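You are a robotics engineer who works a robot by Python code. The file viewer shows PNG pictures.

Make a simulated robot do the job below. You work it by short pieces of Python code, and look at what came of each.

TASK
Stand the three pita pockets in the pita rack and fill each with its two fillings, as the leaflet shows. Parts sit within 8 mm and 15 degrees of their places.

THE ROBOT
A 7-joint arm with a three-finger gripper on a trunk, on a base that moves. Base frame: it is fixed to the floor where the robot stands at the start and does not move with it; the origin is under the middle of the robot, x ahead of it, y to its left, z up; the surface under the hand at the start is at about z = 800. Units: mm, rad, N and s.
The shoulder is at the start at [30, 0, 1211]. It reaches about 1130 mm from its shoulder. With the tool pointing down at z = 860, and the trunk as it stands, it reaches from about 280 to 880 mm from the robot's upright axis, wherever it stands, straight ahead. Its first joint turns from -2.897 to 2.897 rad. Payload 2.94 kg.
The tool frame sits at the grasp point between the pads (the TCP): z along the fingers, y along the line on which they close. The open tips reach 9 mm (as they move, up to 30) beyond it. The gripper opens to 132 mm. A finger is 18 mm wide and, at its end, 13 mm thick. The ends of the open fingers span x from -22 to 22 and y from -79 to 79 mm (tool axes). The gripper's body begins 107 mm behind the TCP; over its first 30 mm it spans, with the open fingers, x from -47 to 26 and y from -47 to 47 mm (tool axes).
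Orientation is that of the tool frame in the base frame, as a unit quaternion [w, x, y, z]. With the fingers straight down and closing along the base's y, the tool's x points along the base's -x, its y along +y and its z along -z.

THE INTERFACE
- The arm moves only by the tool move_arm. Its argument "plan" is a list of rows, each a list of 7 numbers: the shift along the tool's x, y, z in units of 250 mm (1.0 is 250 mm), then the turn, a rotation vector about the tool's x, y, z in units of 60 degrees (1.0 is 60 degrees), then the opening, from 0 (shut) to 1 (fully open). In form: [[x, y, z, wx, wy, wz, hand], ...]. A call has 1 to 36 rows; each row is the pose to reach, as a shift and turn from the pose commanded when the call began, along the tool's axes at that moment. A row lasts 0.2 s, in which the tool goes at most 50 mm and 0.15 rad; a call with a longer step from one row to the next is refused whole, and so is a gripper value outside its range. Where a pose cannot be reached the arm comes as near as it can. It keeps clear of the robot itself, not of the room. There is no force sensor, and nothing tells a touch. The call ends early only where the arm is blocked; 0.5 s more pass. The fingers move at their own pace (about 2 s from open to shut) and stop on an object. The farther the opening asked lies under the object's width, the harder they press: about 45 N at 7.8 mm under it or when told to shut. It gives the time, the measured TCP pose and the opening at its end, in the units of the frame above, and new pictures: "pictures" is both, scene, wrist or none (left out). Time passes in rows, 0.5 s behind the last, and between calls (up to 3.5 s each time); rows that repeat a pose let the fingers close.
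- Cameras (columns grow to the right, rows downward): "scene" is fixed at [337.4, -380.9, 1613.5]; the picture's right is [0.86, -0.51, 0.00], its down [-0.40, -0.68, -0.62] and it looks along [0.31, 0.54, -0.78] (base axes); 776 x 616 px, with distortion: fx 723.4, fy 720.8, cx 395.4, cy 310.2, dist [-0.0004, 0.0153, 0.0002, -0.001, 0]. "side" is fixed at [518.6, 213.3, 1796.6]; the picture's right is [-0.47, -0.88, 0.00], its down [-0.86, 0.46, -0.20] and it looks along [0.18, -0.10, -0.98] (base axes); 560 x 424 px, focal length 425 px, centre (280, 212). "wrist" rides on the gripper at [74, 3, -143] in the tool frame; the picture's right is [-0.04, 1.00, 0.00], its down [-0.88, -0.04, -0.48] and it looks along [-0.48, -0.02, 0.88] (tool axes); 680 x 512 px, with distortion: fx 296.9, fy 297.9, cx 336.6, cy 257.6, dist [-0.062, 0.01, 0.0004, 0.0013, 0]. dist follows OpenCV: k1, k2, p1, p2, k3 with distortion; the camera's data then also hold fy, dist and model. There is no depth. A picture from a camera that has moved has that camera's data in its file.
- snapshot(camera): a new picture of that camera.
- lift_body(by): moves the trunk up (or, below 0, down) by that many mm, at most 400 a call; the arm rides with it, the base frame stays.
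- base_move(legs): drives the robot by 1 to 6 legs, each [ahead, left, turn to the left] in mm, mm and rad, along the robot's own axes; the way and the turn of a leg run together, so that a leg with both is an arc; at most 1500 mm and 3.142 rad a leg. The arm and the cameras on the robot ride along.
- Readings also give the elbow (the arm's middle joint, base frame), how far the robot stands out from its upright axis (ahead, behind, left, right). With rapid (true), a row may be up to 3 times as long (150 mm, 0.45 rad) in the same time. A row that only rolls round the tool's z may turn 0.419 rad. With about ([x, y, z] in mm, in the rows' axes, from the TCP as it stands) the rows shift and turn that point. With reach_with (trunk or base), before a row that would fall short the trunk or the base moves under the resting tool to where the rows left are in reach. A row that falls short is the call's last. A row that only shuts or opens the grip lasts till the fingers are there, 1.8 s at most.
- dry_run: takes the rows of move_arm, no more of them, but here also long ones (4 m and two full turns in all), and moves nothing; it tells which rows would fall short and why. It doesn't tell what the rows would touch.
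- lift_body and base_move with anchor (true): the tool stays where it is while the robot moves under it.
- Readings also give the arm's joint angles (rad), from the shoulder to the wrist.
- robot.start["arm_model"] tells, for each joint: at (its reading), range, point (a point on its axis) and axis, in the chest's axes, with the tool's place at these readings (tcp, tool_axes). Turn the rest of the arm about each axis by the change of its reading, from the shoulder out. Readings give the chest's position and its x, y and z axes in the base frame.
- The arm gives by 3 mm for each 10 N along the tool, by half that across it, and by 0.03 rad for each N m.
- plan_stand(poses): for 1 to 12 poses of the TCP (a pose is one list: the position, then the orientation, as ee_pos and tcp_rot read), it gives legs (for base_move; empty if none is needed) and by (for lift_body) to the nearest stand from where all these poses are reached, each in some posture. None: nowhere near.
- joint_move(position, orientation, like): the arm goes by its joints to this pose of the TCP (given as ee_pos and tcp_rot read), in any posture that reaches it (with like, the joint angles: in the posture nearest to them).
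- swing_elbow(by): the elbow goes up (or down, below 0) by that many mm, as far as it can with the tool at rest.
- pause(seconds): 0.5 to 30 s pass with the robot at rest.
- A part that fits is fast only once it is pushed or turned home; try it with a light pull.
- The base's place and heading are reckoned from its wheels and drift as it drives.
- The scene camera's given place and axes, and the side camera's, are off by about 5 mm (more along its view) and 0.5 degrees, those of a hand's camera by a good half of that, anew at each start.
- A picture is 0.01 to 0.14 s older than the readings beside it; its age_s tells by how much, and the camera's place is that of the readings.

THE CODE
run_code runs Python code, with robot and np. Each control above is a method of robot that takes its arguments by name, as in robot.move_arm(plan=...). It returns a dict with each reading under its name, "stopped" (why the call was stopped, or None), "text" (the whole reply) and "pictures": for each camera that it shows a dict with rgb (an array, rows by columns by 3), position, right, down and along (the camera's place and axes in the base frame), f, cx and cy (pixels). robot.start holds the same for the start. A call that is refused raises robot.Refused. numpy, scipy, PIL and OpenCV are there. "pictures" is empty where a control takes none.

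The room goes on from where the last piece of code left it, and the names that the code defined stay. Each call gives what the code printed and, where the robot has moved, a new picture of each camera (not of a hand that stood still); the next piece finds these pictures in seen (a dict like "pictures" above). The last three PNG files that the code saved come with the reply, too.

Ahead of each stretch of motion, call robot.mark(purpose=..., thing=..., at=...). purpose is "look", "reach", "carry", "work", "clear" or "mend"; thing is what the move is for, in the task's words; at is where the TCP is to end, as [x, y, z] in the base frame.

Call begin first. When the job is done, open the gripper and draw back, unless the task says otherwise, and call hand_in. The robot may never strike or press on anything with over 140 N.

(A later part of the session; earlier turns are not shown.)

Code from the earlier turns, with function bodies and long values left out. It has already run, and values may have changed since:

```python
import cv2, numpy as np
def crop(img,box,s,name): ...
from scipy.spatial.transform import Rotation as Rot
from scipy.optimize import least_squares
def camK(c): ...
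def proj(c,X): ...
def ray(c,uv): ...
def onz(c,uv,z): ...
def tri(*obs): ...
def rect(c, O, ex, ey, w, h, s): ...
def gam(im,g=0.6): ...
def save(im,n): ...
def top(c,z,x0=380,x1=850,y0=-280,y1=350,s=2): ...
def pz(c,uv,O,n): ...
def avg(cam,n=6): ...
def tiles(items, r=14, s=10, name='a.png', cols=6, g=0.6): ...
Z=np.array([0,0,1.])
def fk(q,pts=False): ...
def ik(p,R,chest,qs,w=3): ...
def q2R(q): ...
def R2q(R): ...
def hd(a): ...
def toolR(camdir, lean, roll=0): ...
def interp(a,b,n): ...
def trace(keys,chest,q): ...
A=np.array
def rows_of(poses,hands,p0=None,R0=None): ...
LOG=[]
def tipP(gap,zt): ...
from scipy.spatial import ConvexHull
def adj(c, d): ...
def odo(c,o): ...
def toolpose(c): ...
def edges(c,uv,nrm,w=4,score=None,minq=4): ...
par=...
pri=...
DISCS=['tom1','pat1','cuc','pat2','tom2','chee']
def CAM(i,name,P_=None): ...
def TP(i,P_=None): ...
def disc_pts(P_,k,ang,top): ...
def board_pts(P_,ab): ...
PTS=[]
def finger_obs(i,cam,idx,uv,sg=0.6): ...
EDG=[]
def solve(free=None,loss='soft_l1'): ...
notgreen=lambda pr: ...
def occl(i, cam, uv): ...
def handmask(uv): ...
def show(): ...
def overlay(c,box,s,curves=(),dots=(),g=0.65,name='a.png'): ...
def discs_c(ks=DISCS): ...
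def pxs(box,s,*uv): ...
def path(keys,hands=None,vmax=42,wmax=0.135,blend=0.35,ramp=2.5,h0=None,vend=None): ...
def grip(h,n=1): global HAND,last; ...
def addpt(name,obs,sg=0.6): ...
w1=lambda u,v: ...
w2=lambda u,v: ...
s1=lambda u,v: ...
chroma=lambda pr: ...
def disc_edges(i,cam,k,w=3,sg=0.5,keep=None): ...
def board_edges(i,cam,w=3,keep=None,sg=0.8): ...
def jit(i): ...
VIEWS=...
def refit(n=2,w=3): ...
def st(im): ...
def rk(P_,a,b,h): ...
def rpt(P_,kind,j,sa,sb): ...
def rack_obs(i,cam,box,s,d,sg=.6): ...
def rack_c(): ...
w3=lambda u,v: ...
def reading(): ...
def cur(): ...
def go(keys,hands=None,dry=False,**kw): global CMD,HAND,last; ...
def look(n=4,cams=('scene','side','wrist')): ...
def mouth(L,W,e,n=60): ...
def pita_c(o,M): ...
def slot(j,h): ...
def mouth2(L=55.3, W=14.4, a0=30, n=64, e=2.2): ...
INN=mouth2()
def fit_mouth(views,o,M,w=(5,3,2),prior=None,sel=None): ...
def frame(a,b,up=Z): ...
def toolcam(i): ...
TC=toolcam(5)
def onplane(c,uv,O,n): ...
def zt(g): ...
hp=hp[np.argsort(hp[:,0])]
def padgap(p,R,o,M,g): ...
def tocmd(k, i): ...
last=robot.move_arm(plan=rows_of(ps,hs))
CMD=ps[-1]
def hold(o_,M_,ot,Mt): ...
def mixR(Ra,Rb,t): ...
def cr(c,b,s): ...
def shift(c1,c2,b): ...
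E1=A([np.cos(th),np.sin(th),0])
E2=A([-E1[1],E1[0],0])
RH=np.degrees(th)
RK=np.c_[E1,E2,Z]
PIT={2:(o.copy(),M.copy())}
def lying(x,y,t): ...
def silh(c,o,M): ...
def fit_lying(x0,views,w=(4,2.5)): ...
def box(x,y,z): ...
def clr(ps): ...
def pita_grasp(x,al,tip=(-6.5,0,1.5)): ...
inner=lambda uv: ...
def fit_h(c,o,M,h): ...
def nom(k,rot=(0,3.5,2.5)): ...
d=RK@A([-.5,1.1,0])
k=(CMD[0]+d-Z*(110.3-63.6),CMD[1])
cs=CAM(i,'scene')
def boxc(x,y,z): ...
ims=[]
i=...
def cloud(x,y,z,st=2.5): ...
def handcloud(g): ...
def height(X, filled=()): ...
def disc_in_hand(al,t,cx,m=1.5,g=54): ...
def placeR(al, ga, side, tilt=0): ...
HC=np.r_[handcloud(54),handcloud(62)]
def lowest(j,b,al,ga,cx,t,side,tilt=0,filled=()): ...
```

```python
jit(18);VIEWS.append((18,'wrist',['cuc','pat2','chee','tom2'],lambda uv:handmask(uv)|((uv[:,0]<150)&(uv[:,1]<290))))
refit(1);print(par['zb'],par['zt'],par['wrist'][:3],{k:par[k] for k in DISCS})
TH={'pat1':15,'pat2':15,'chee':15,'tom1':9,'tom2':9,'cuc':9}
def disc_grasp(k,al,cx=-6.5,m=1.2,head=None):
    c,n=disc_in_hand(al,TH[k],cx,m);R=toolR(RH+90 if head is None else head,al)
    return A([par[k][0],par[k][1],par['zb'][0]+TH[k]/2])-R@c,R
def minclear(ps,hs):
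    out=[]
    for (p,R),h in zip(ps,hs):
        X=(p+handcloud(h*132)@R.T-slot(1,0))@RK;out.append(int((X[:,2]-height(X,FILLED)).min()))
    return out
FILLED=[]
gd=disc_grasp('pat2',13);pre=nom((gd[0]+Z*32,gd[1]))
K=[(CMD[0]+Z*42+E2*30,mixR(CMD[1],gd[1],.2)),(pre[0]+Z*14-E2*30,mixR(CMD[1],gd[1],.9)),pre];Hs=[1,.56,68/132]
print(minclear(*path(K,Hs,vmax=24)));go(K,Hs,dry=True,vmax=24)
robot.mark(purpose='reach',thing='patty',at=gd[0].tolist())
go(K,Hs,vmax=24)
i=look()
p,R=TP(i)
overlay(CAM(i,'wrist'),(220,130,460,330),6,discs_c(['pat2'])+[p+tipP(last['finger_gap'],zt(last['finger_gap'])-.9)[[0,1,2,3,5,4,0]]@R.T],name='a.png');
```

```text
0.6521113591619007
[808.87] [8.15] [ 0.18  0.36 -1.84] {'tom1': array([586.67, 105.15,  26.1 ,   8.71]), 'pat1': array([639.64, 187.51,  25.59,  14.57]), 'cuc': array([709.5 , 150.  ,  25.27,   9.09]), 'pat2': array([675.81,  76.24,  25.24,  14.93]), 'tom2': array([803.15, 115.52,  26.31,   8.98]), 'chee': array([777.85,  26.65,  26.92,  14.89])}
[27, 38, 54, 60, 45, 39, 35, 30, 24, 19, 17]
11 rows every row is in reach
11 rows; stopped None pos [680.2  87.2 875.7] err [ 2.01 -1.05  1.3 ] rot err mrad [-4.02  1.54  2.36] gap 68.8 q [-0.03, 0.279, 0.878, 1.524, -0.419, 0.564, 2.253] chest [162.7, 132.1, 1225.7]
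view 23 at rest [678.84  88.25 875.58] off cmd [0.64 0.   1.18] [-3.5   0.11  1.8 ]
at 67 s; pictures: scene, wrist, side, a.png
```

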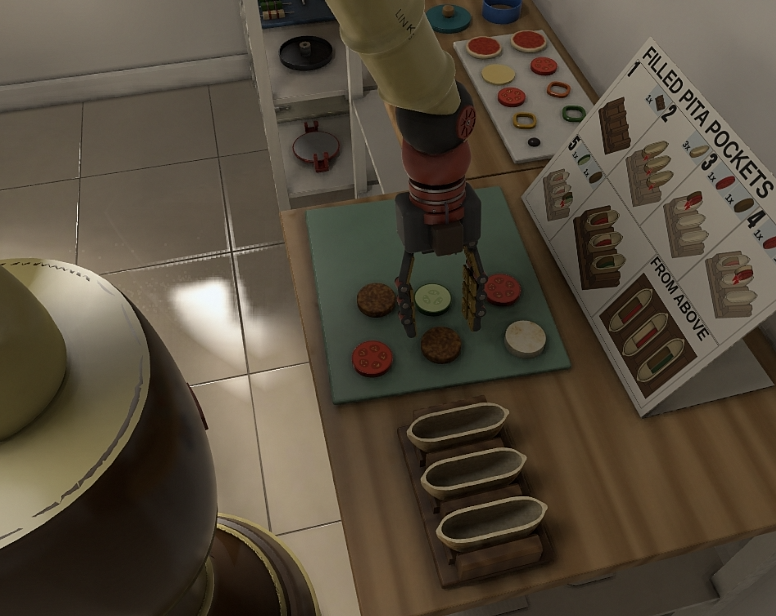

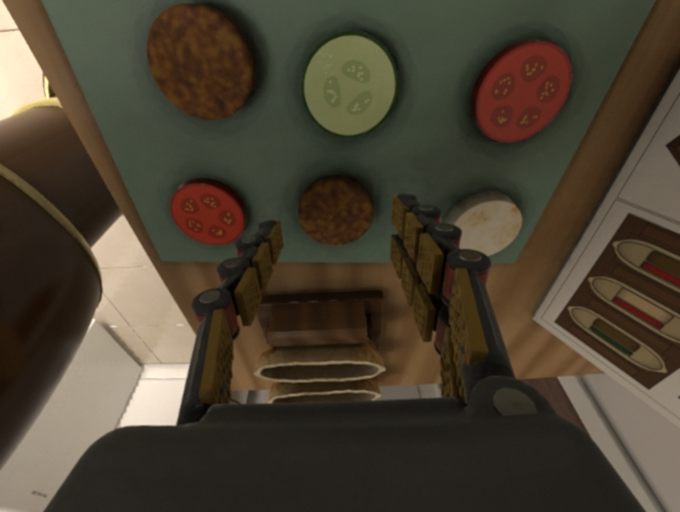

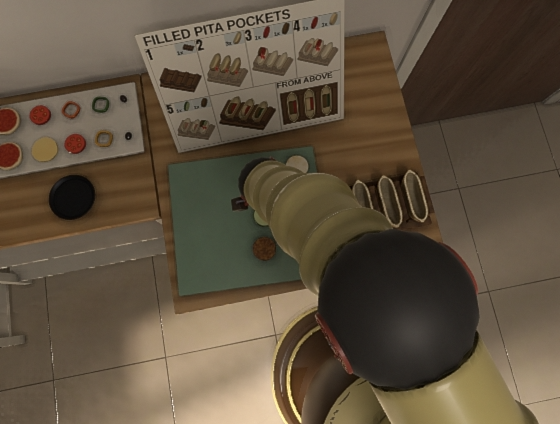

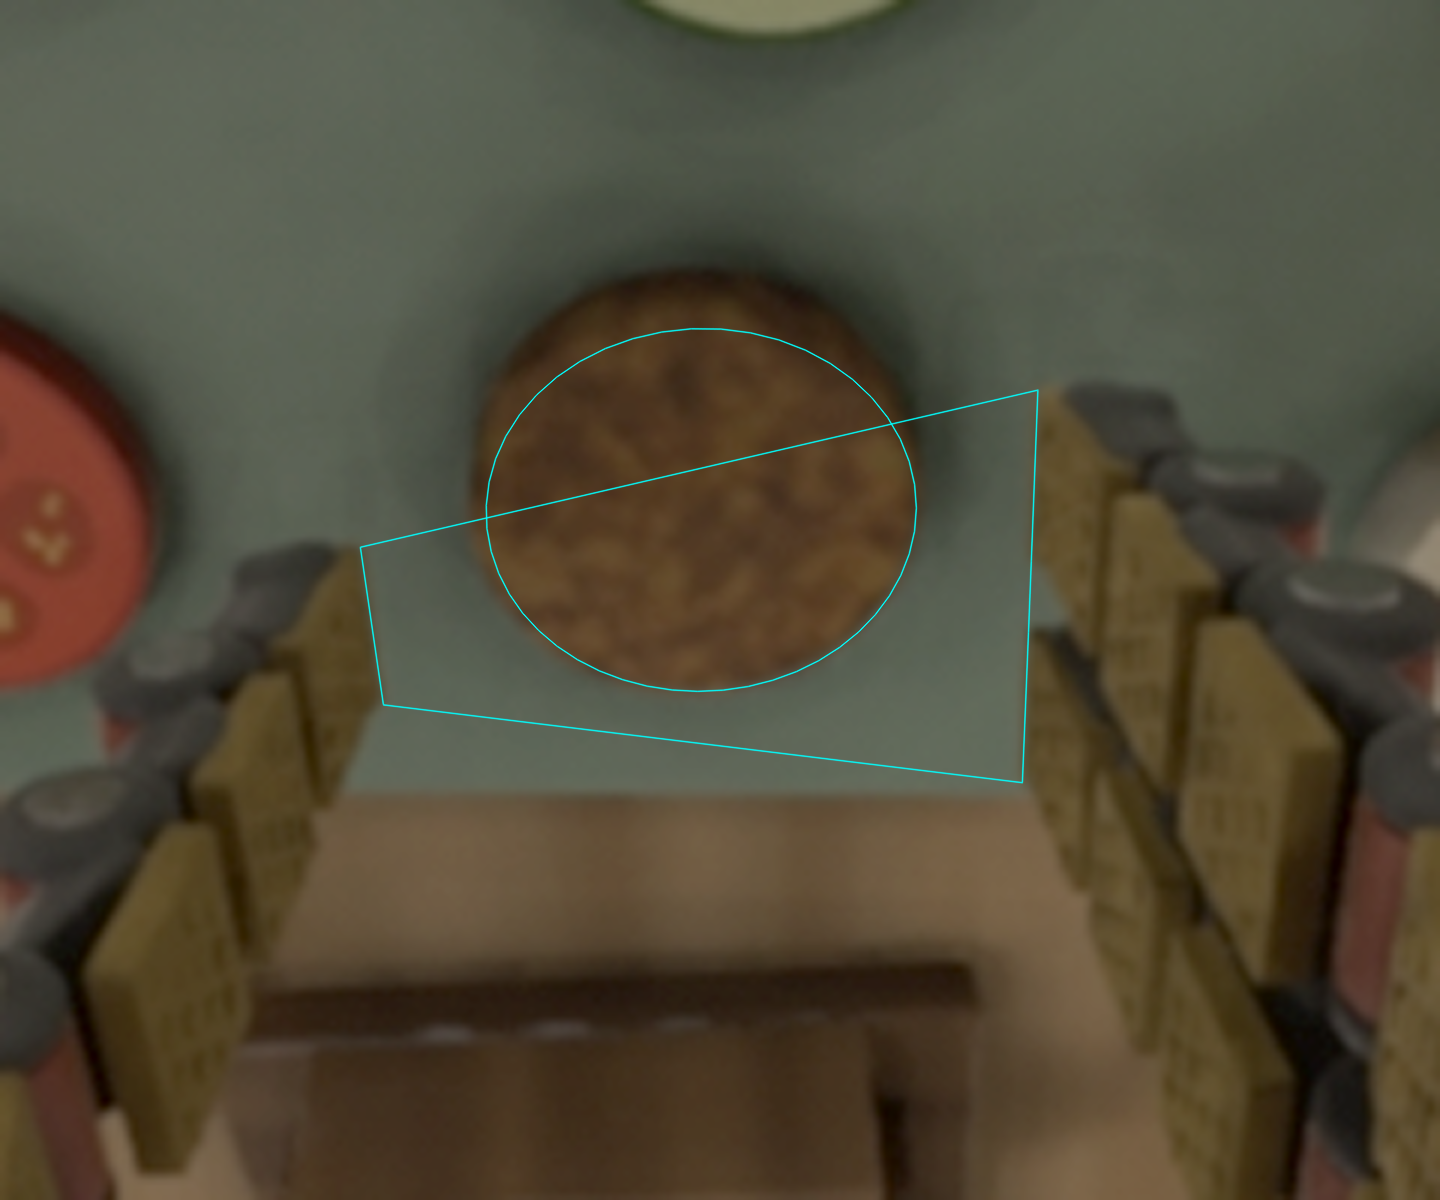

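```python
def fingers_mask(i):
    g=LOG[i]['gap'];m=np.zeros((512,680),np.uint8);t=zt(g)
    for xs,s in(((-23,23),1),((-10,10),-1)):
        for B in(box(xs,(s*g/2,s*(g/2+19)),(t,t-85)),box(xs,(s*20,s*(g/2+19)),(t-80,-107))):
            uv=proj(TC,B);cv2.fillConvexPoly(m,uv[ConvexHull(uv).vertices].astype(np.int32),1)
    m=cv2.dilate(m,np.ones((7,7),np.uint8));m[372:]=1
    return lambda uv:m[np.clip(uv[:,1],0,511).astype(int),np.clip(uv[:,0],0,679).astype(int)]==0
TC=toolcam(23)
ONBOARD=list(DISCS)
def locate(i,ks=None,board=True):
    global EDG,PTS
    par['j%d'%i]=np.zeros(6);pri['j%d'%i]=(np.zeros(6),A([.8,.8,.8,.002,.002,.002]))
    sv=(EDG,PTS);kp=fingers_mask(i)
    for w in(3,2):
        EDG,PTS=[],[]
        for k in (ks or ONBOARD):
            Xc=camK(CAM(i,'wrist'))[2]@(disc_pts(par,k,A([0.]),A([1.]))[0]-CAM(i,'wrist')['position'])
            if Xc[2]>0.55*np.linalg.norm(Xc):disc_edges(i,'wrist',k,w=w,keep=kp,sg=.8)
        r=solve(['j%d'%i])
    EDG,PTS=sv;p,R=TP(i);print('located',i,'rms %.2f'%r,p,'off cmd',p-LOG[i]['cmd'][0],1000*Rot.from_matrix(R@LOG[i]['cmd'][1].T).as_rotvec());return p,R
locate(23)
def tipclear(i,g=None):
    p,R=TP(i);g=g or LOG[i]['gap'];return min((p+R@t)[2] for t in tipP(g,zt(g)-.9))-par['zb'][0]
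go([tocmd(gd,23)],vmax=10,ramp=2)
i=look();p,R=locate(i);print('tip over board now, at grip',tipclear(i),tipclear(i,54),'disc in tool',R.T@(A([*par['pat2'][:2],par['zb'][0]+7.5])-p))
crop(gam(LOG[i]['wrist']['rgb'],.6),(220,130,460,330),5,'a.png')
```

```text
located 23 rms 0.65 [679.79  88.61 876.31] off cmd [1.6  0.36 1.91] [-4.29  1.66  2.74]
6 rows; stopped None pos [679.5  85.8 842. ] err [ 1.7  -2.29  1.31] rot err mrad [-1.42 -2.87  1.45] gap 68.8 q [-0.024, 0.339, 0.908, 1.484, -0.442, 0.517, 2.279] chest [162.8, 132.1, 1225.7]
view 24 at rest [679.39  87.52 841.8 ] off cmd [ 1.59 -0.57  1.11] [-1.26 -3.    2.98]
located 24 rms 0.70 [679.46  87.76 842.32] off cmd [ 1.66 -0.33  1.63] [-2.18 -0.27  2.14]
tip over board now, at grip 2.639388531340387 1.4834267443939098 disc in tool [-6.01 -0.28 27.99]
at 69 s; pictures: scene, wrist, side, a.png
```

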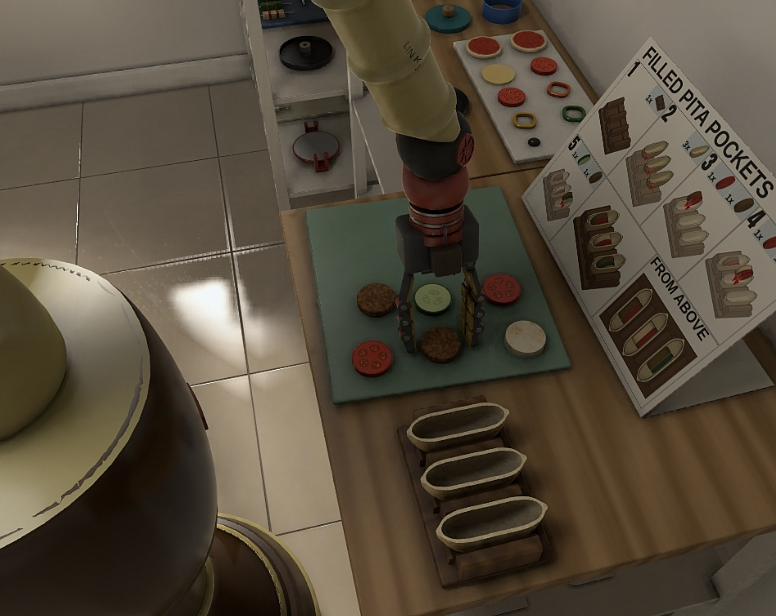

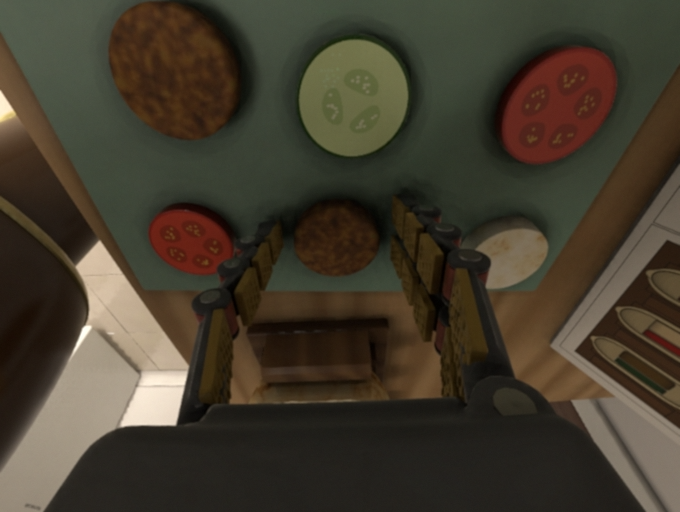

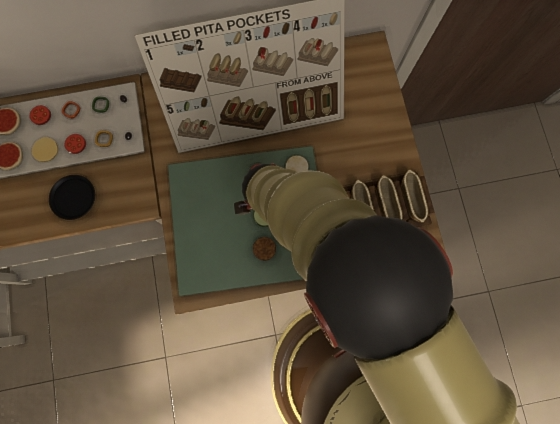

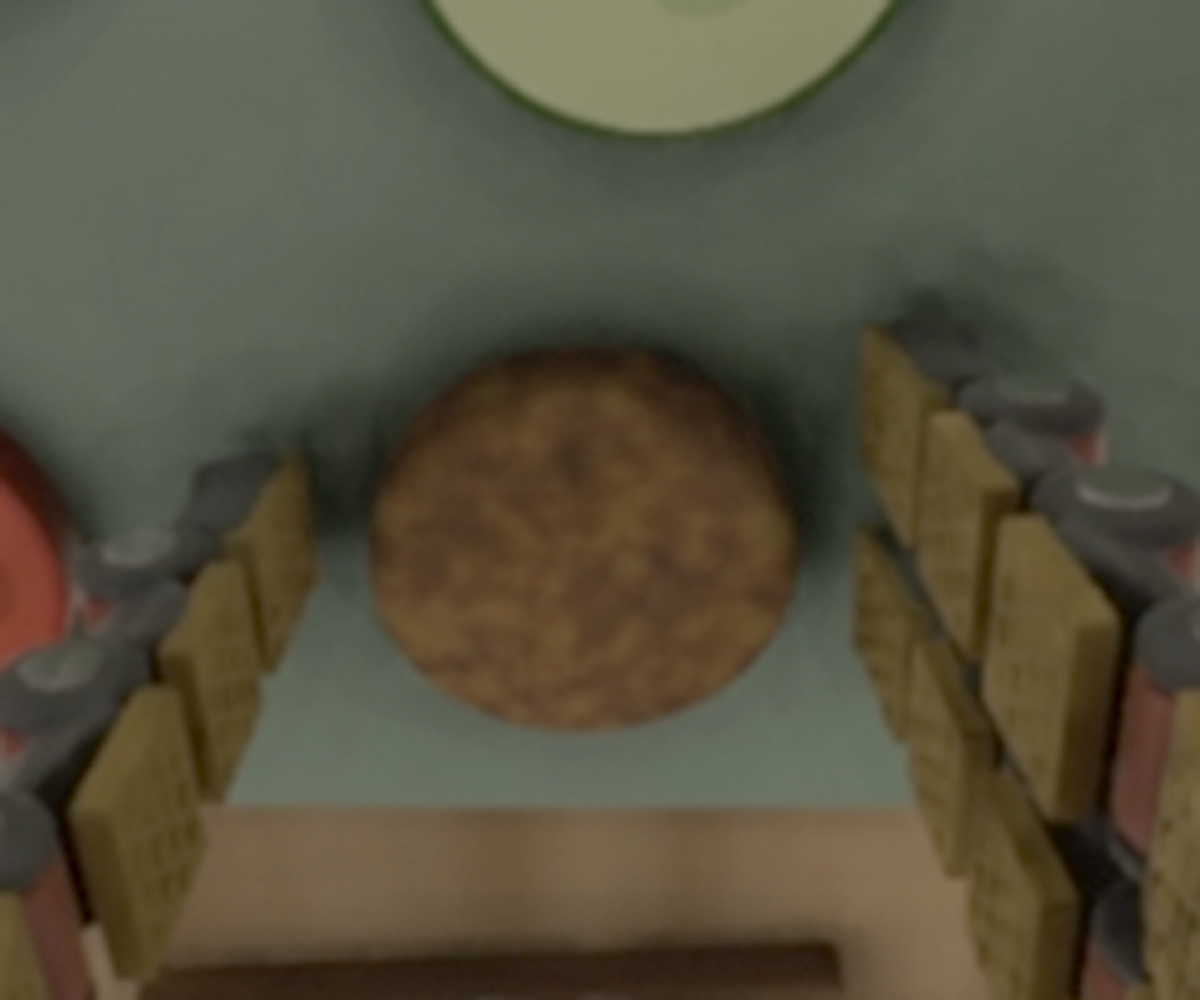

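```python
grip(40/132)
i=look();p,R=locate(i,[k for k in ONBOARD if k!='pat2'])
def fit_disc(i,k,c0,n0):
    # slice outline in the tool frame, from the wrist picture
    c=toolcam(i);t=TH[k];r=par[k][2];ang=np.linspace(0,2*np.pi,48,endpoint=False)
    e1=np.cross([0,1,0],n0);e1/=np.linalg.norm(e1);e2=np.cross(n0,e1);rad=np.cos(ang)[:,None]*e1+np.sin(ang)[:,None]*e2
    facing=(rad@(c['position']-c0))>r
    top=np.where(facing,-1,1) if k[:3]=='pat' else np.ones(48)
    S=r*rad+top[:,None]*t/2*n0
    for w in(3,2):
        uv=proj(c,c0+S);nr=proj(c,c0+S+.1*rad)-uv;t2=proj(c,c0+S+.1*np.cross(n0,rad))-uv;m=np.c_[t2[:,1],-t2[:,0]];m/=np.linalg.norm(m,axis=1,keepdims=True);m*=np.sign((m*nr).sum(1))[:,None]
        e,ok=edges(c,uv,m,w,chroma if k[:3]=='pat' else (lambda pr:-pr[...,0]),2);ok&=abs(rad[:,1])<.9
        f=lambda x:np.r_[((proj(c,x+S[ok])-e[ok])*m[ok]).sum(1)/.7,(x-cP)@n0/.5,x[1]/.7]
        cP=c0 if w==3 else cP;c0=least_squares(f,c0,loss='soft_l1').x
    return c0,[c0+r*rad+s*t/2*n0 for s in(1,-1)],e[ok]
nt=R.T@Z;c0=R.T@(A([*par['pat2'][:2],par['zb'][0]+7.5])-p);ct,C,e=fit_disc(i,'pat2',c0,nt);print(c0,ct,nt)
overlay(toolcam(i),(220,130,460,330),5,C,[e],name='a.png');
```

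```text
gap 53.4 None [677.8   88.09 840.69]
view 25 at rest [679.21  88.69 843.93] off cmd [1.41 0.6  3.24] [-0.04 -4.53 -0.76]
located 25 rms 0.71 [680.38  88.54 843.78] off cmd [2.59 0.45 3.09] [-1.23 -1.82 -0.59]
[-6.71 -0.95 29.62] [-6.55 -0.2  29.6 ] [-0.22  0.   -0.98]
at 70 s; pictures: scene, wrist, side, a.png
```

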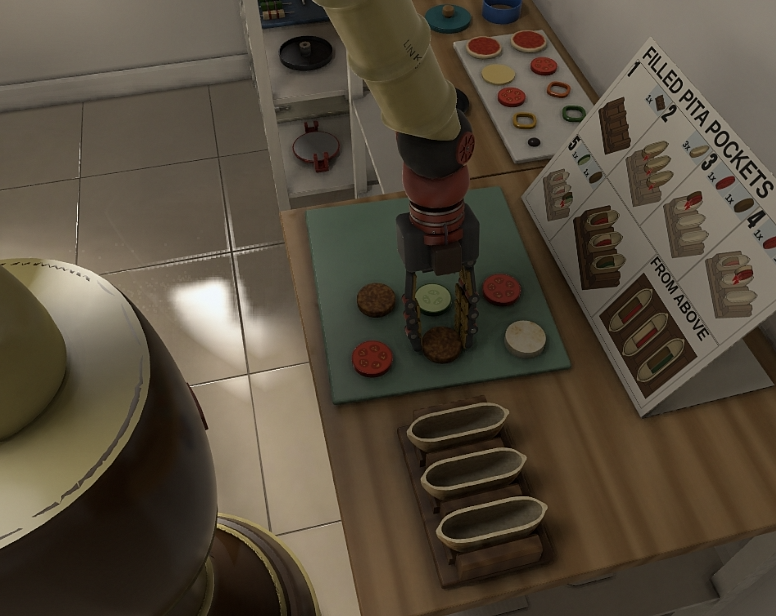

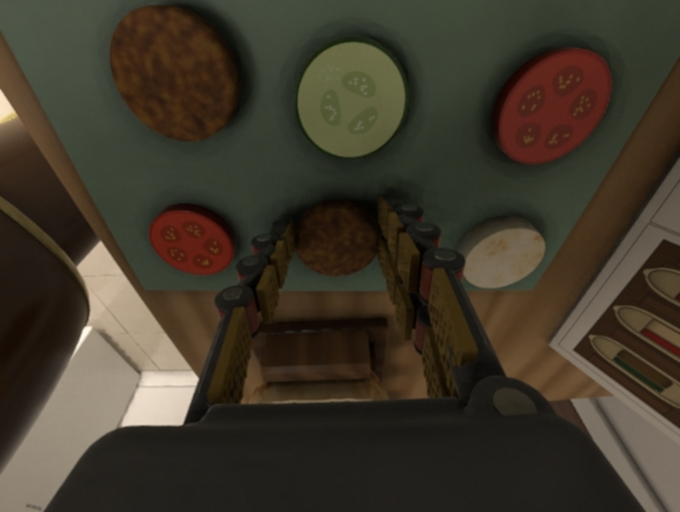

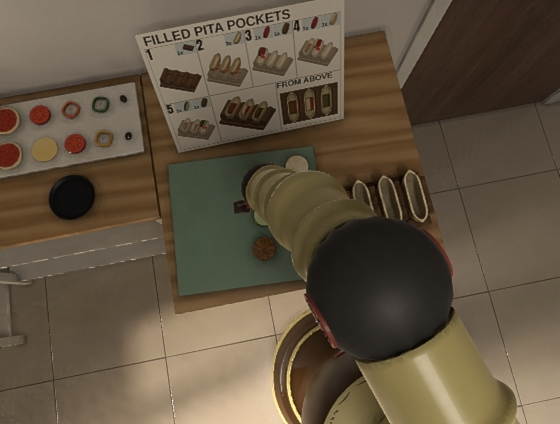

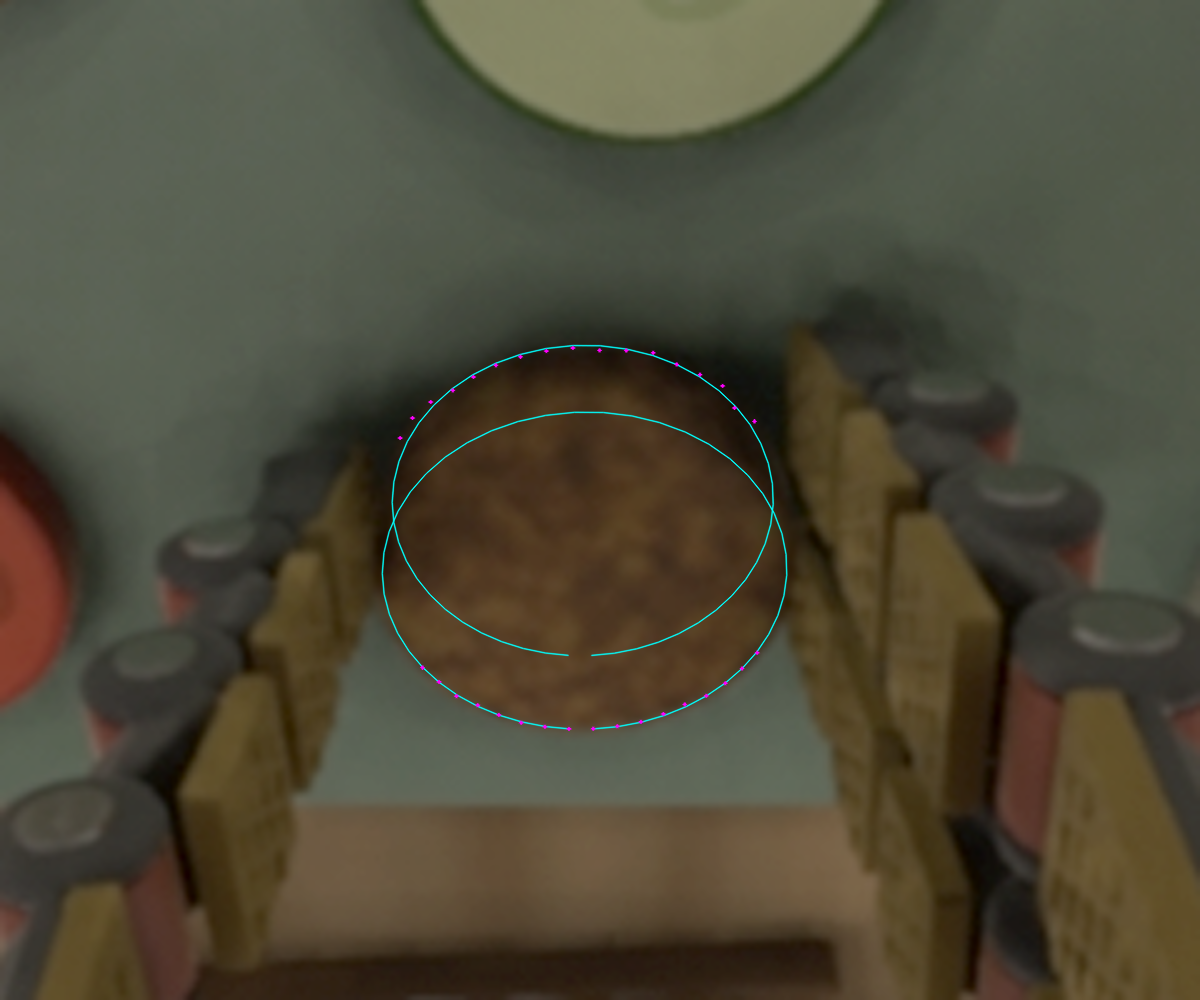

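```python
RIM=62.3
def disc_pose(o,ct,nt,ga=8,tilt=0):
    # tool pose that stands the slice upright with its centre at o, hand on the right
    up=A([1.,0,0])-nt*nt[0];up/=np.linalg.norm(up);T=np.c_[np.cross(-nt,up),-nt,up]
    R=Rot.from_rotvec(-E1*np.radians(tilt)).as_matrix()@Rot.from_rotvec(-E2*np.radians(ga)).as_matrix()@RK@T.T
    return o-R@ct,R
def pathclear(ps,hs,ct=None):
    out=[]
    for (p,R) in ps:
        X=(p+handcloud(56)@R.T-slot(1,0))@RK;a=int((X[:,2]-height(X,FILLED)).min())
        D=(p+np.concatenate(C)@R.T-slot(1,0))@RK;out.append((a,int((D[:,2]-height(D,FILLED)).min())))
    return out
def carry_keys(j,b,ct,nt,ga=8,tilt=0,up=7):
    tgt=disc_pose(slot(j,RIM+27+up)+E2*b,ct,nt,ga,tilt);tgt=nom(tgt,(2,3,2));c0=CMD[0]+CMD[1]@ct;c1=tgt[0]+tgt[1]@ct
    def kk(c,s):R=mixR(CMD[1],tgt[1],s);return c-R@ct,R
    mid=c0*.3+c1*.7;mid[2]=c1[2]+26
    return [kk(c0+Z*48+(c1-c0)*A([.04,.04,0]),.07),kk(mid,.68),kk(c1+Z*11+E2*3,.97),tgt]
K=carry_keys(0,3,ct,nt);ps=go(K,dry=True,vmax=30,wmax=.125);print(pathclear(ps,None));print(K[-1][1])
robot.mark(purpose='carry',thing='patty',at=(K[-1][0]-Z*21).tolist())
go(K,vmax=30,wmax=.125)
i=look();p,R=TP(i)
ct2,C,e=fit_disc(i,'pat2',ct,nt);print(ct,ct2)
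overlay(CAM(i,'wrist'),(200,130,480,380),5,[p+c@R.T for c in C]+[PIT[j][0]+INN@PIT[j][1].T for j in range(3)],[e],name='a.png');
overlay(CAM(i,'side'),(325,150,475,265),8,[p+c@R.T for c in C]+[PIT[j][0]+INN@PIT[j][1].T for j in range(3)],name='b.png',g=.5);
```

```text
17 rows every row is in reach
[(-11, -14), (5, 0), (27, 18), (41, 28), (47, 32), (53, 36), (59, 41), (65, 47), (72, 61), (60, 45), (58, 40), (52, 41), (44, 30), (39, 35), (36, 19), (28, 25), (23, 20)]
[[-0.07  0.95  0.31]
 [ 0.25 -0.28  0.93]
 [ 0.97  0.14 -0.22]]
17 rows; stopped None pos [606.5 -80.1 910.6] err [ 2.69 -1.31  1.18] rot err mrad [-1.84  2.36  0.55] gap 53.4 q [0.939, 0.716, 0.916, 1.114, 0.918, 1.58, 0.169] chest [161.8, 126.8, 1224.7]
view 26 at rest [606.39 -79.68 909.48] off cmd [ 2.58 -0.89  0.05] [-1.56  5.59  0.99]
[-6.55 -0.2  29.6 ] [-6.58 -0.21 28.75]
at 75 s; pictures: scene, wrist, side, a.png, b.png
```

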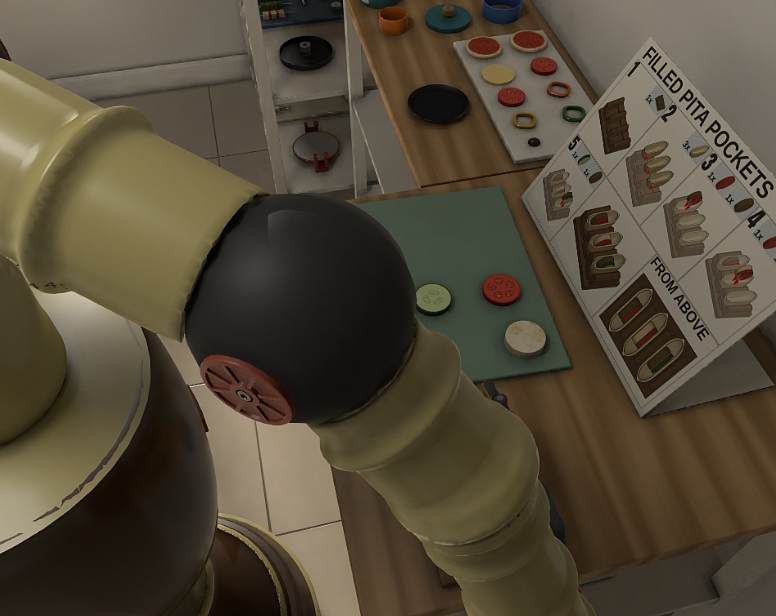

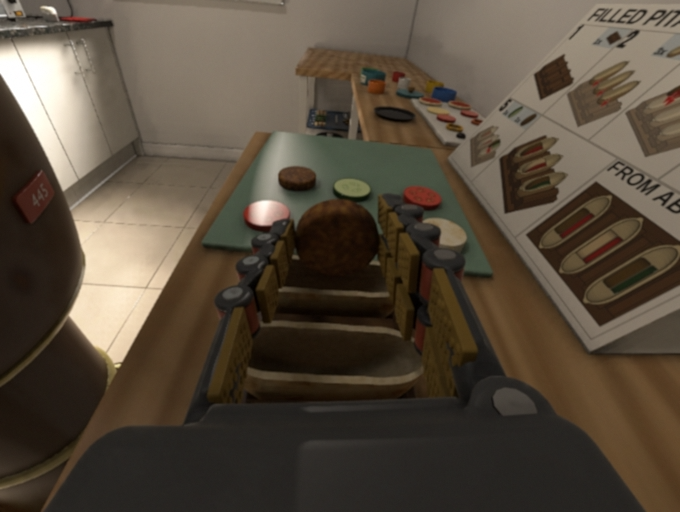

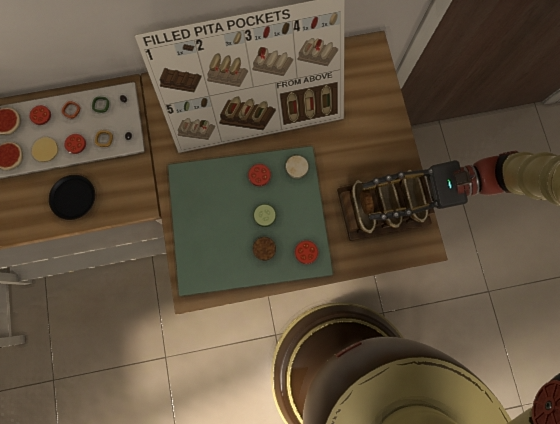

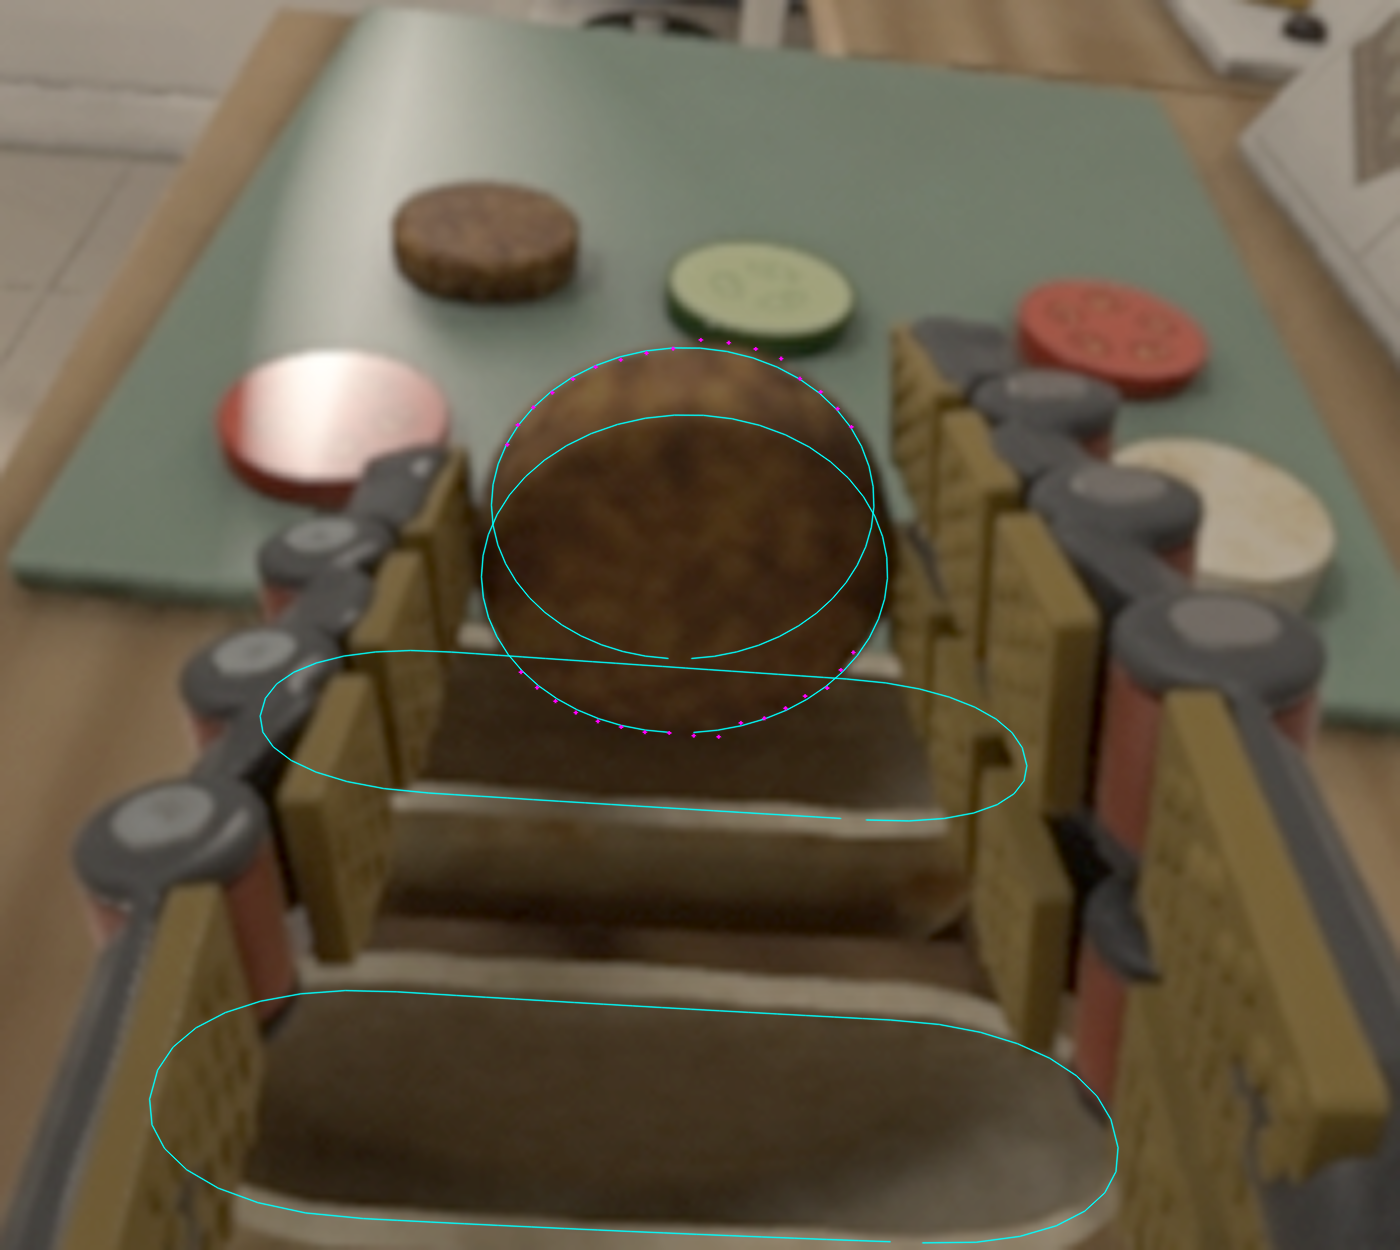

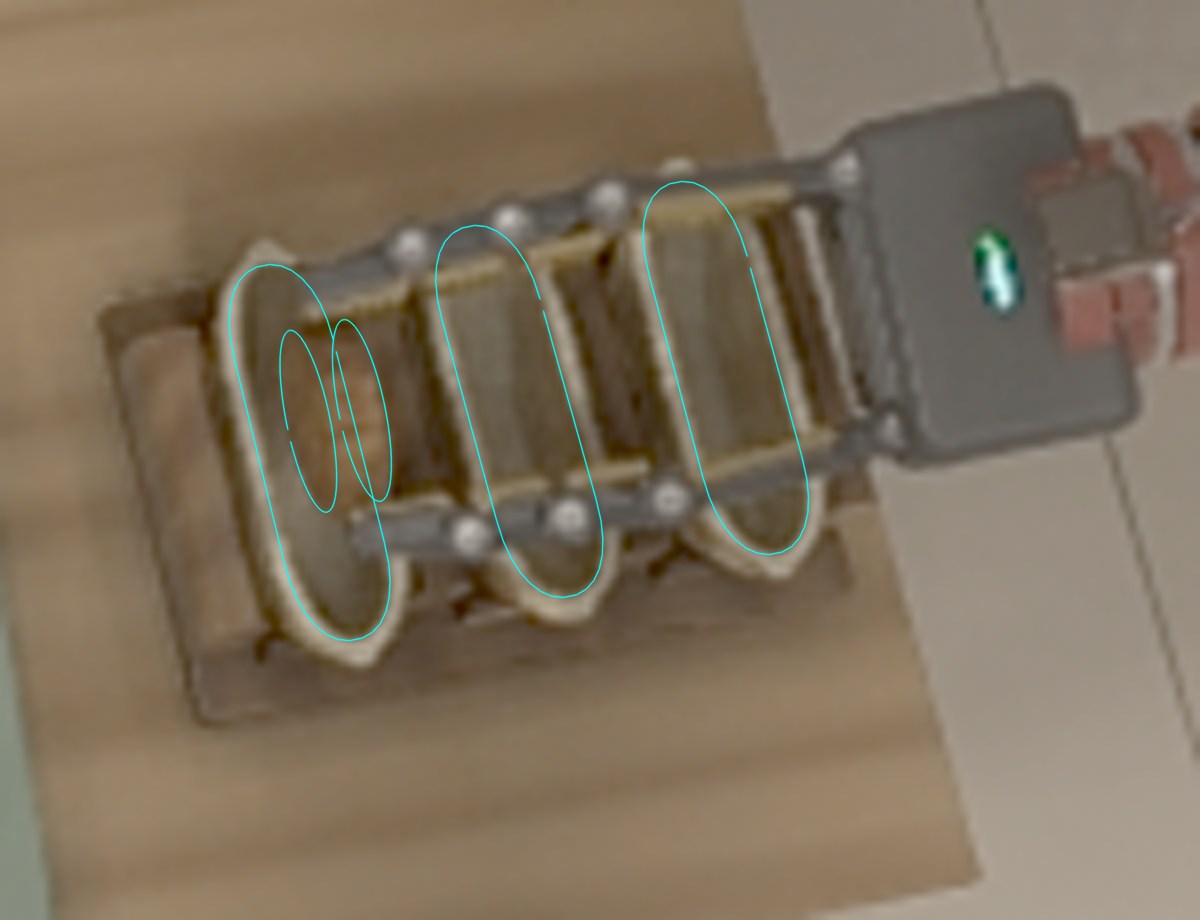

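```python
def mpose(j,P_=None):
    x=(P_ or par)['m%d'%j];return SL[j]+RK@x[:3],RK@Rot.from_rotvec(x[3:]).as_matrix()
SL=[slot(j,RIM) for j in range(3)]
for j in range(3):par['m%d'%j]=np.r_[RK.T@(PIT[j][0]-SL[j]),0,0,0];pri['m%d'%j]=(np.zeros(6),A([3,3,1.5,.02,.03,.02]))
par['mw']=A([55.3,14.4]);pri['mw']=(par['mw'].copy(),A([.5,.3]))
def mpts(P_,j,sel): o,M=mpose(j,P_);return o+(INN[sel]*np.r_[P_['mw']/A([55.3,14.4]),1])@M.T
def mouth_edges(i,cam,j,w=2.5,keep=None,sg=.6):
    c=CAM(i,cam);al=np.arange(len(INN));uv=proj(c,mpts(par,j,al));t2=np.roll(uv,-1,0)-np.roll(uv,1,0);nr=np.c_[t2[:,1],-t2[:,0]];nr/=np.linalg.norm(nr,axis=1,keepdims=True)
    nr*=np.sign(((uv-uv.mean(0))*nr).sum(1))[:,None]
    e,ok=edges(c,uv,nr,w,lambda pr:pr.sum(-1)/3,2.5)
    if keep is not None:ok&=keep(uv)
    if ok.sum()>3:EDG.append((i,cam,lambda P_,s=al[ok]:mpts(P_,j,s),e[ok],nr[ok],sg))
def heldmask(i,C):
    fm=fingers_mask(i);m=np.zeros((512,680),np.uint8)
    if C is not None:uv=proj(TC,np.concatenate(C));cv2.fillConvexPoly(m,uv[ConvexHull(uv).vertices].astype(np.int32),1);m=cv2.dilate(m,np.ones((11,11),np.uint8))
    return lambda uv:fm(uv)&(m[np.clip(uv[:,1],0,511).astype(int),np.clip(uv[:,0],0,679).astype(int)]==0)
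ONBOARD.remove('pat2')
def loose(i): par['j%d'%i]=np.zeros(6);pri['j%d'%i]=(np.zeros(6),A([.8,.8,.8,.002,.002,.002]))
loose(26);loose(11);kp=heldmask(26,C);sv=(EDG,PTS)
for w in(3,2):
    EDG,PTS=[],[]
    for j in range(3):mouth_edges(25,'scene',j,w)
    for j in(1,2):mouth_edges(18,'side',j,1.5)
    mouth_edges(23,'wrist',0,w,fingers_mask(23),1.);mouth_edges(11,'wrist',2,w,sg=1.5)
    for j in(0,1):mouth_edges(26,'wrist',j,w,kp)
    mouth_edges(26,'side',0,1.5,lambda uv:uv[:,0]<363)
    for k in('pat1','cuc','tom2'):disc_edges(26,'wrist',k,w=w,keep=kp,sg=.8)
    print(solve(['m0','m1','m2','mw','j26','j11']))
E_=[e[3] for e in EDG if e[:2]==(26,'wrist')];EDG,PTS=sv
for k in('m0','m1','m2','mw','j26'):print(k,par[k][:3],par[k][3:]*1000)
p,R=TP(26);print('off cmd',p-CMD[0]);o,M=mpose(0);print('slice in pocket frame',M.T@(p+R@ct2-o),M.T@(p+R@ct-o),M.T@R@nt)
overlay(CAM(26,'wrist'),(200,130,480,380),5,[mpts(par,j,np.arange(64)) for j in range(2)],E_,name='a.png');
```

```text
0.4364471172921747
0.4266799270286488
m0 [-0.52  1.24  1.96] [  8.87  -2.1  -14.07]
m1 [-0.63  0.61  1.34] [25.21 27.86 -1.77]
m2 [-0.15  0.16  0.94] [ 30.55   2.77 -12.11]
mw [55.09 14.13] []
j26 [ 0.07  0.5  -0.71] [ 0.02 -0.05  0.39]
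off cmd [ 2.39 -1.74  0.15]
slice in pocket frame [ 2.26 -0.34 32.03] [ 2.28  0.5  31.86] [ 0.01 -1.    0.01]
at 75 s; pictures: a.png
```

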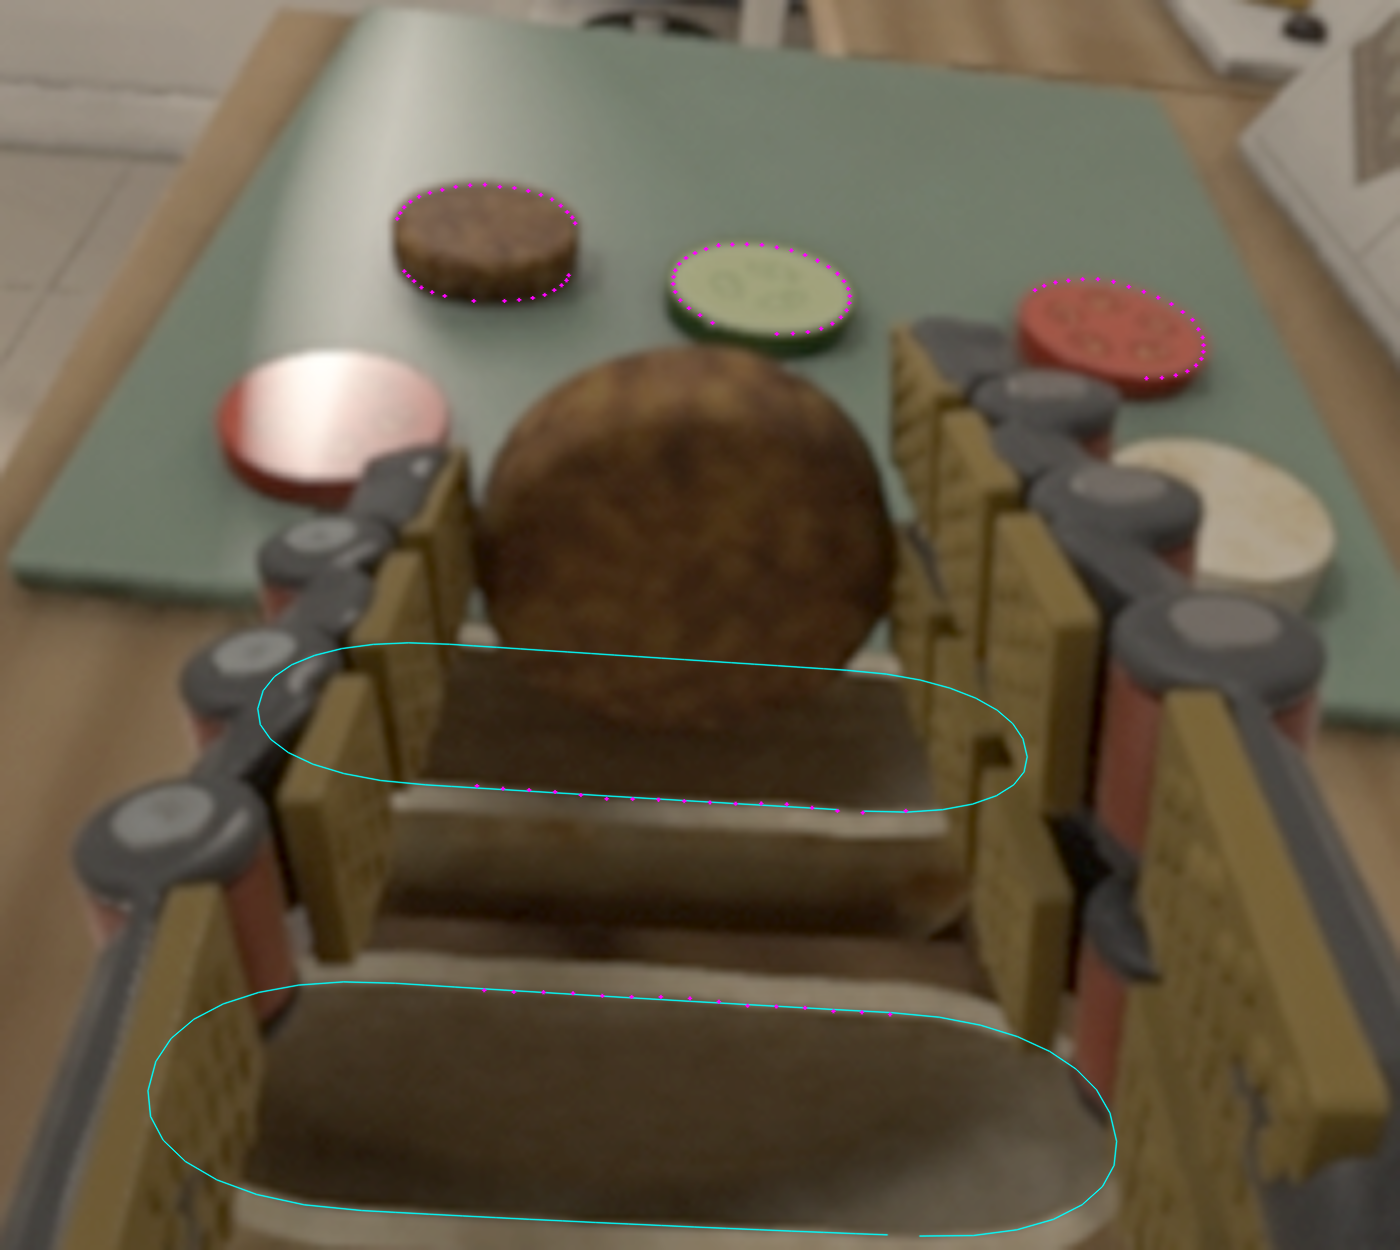

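```python
ct=(ct+ct2)/2;now=M.T@(p+R@ct-o)
K=[(CMD[0]+M@(A([0,4,23])-now),CMD[1]),(CMD[0]+M@(A([0,6.1,12.5])-now),CMD[1])]
go(K,vmax=6,ramp=2)
def relocate(i,C,js,ds):
    global EDG,PTS
    loose(i);kp=heldmask(i,C);sv=(EDG,PTS)
    for w in(3,2):
        EDG,PTS=[],[]
        for j in js:mouth_edges(i,'wrist',j,w,kp)
        for k in ds:disc_edges(i,'wrist',k,w=w,keep=kp,sg=.8)
        r=solve(['j%d'%i])
    E_=[e[3] for e in EDG];EDG,PTS=sv;p,R=TP(i);print('rms %.2f'%r,'off cmd',RK.T@(p-LOG[i]['cmd'][0]));return p,R,E_
i=look();p,R,E_=relocate(i,C,(0,1),('pat1','cuc','tom2'))
ct2,C,e=fit_disc(i,'pat2',ct,nt);print(ct2,'slice in pocket frame',M.T@(p+R@ct-o))
overlay(CAM(i,'wrist'),(200,130,480,380),5,[mpts(par,j,np.arange(64)) for j in range(2)],E_,name='a.png');
overlay(CAM(i,'side'),(330,160,420,245),12,[p+c@R.T for c in C]+[mpts(par,0,np.arange(64))],name='b.png',g=.5);
```

```text
6 rows; stopped None pos [606.7 -72.9 890.8] err [ 3.19 -0.68  0.77] rot err mrad [-1.84  2.36  0.55] gap 53.4 q [0.934, 0.752, 0.923, 1.098, 0.923, 1.564, 0.15] chest [161.9, 126.8, 1224.7]
view 27 at rest [604.52 -72.78 890.04] off cmd [ 1.01 -0.56  0.02] [-3.25  4.25  2.77]
rms 0.51 off cmd [ 1.8  -0.89 -0.01]
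[-6.92 -0.09 29.39] slice in pocket frame [-0.97  6.18 12.33]
at 76 s; pictures: scene, wrist, side, a.png, b.png
```

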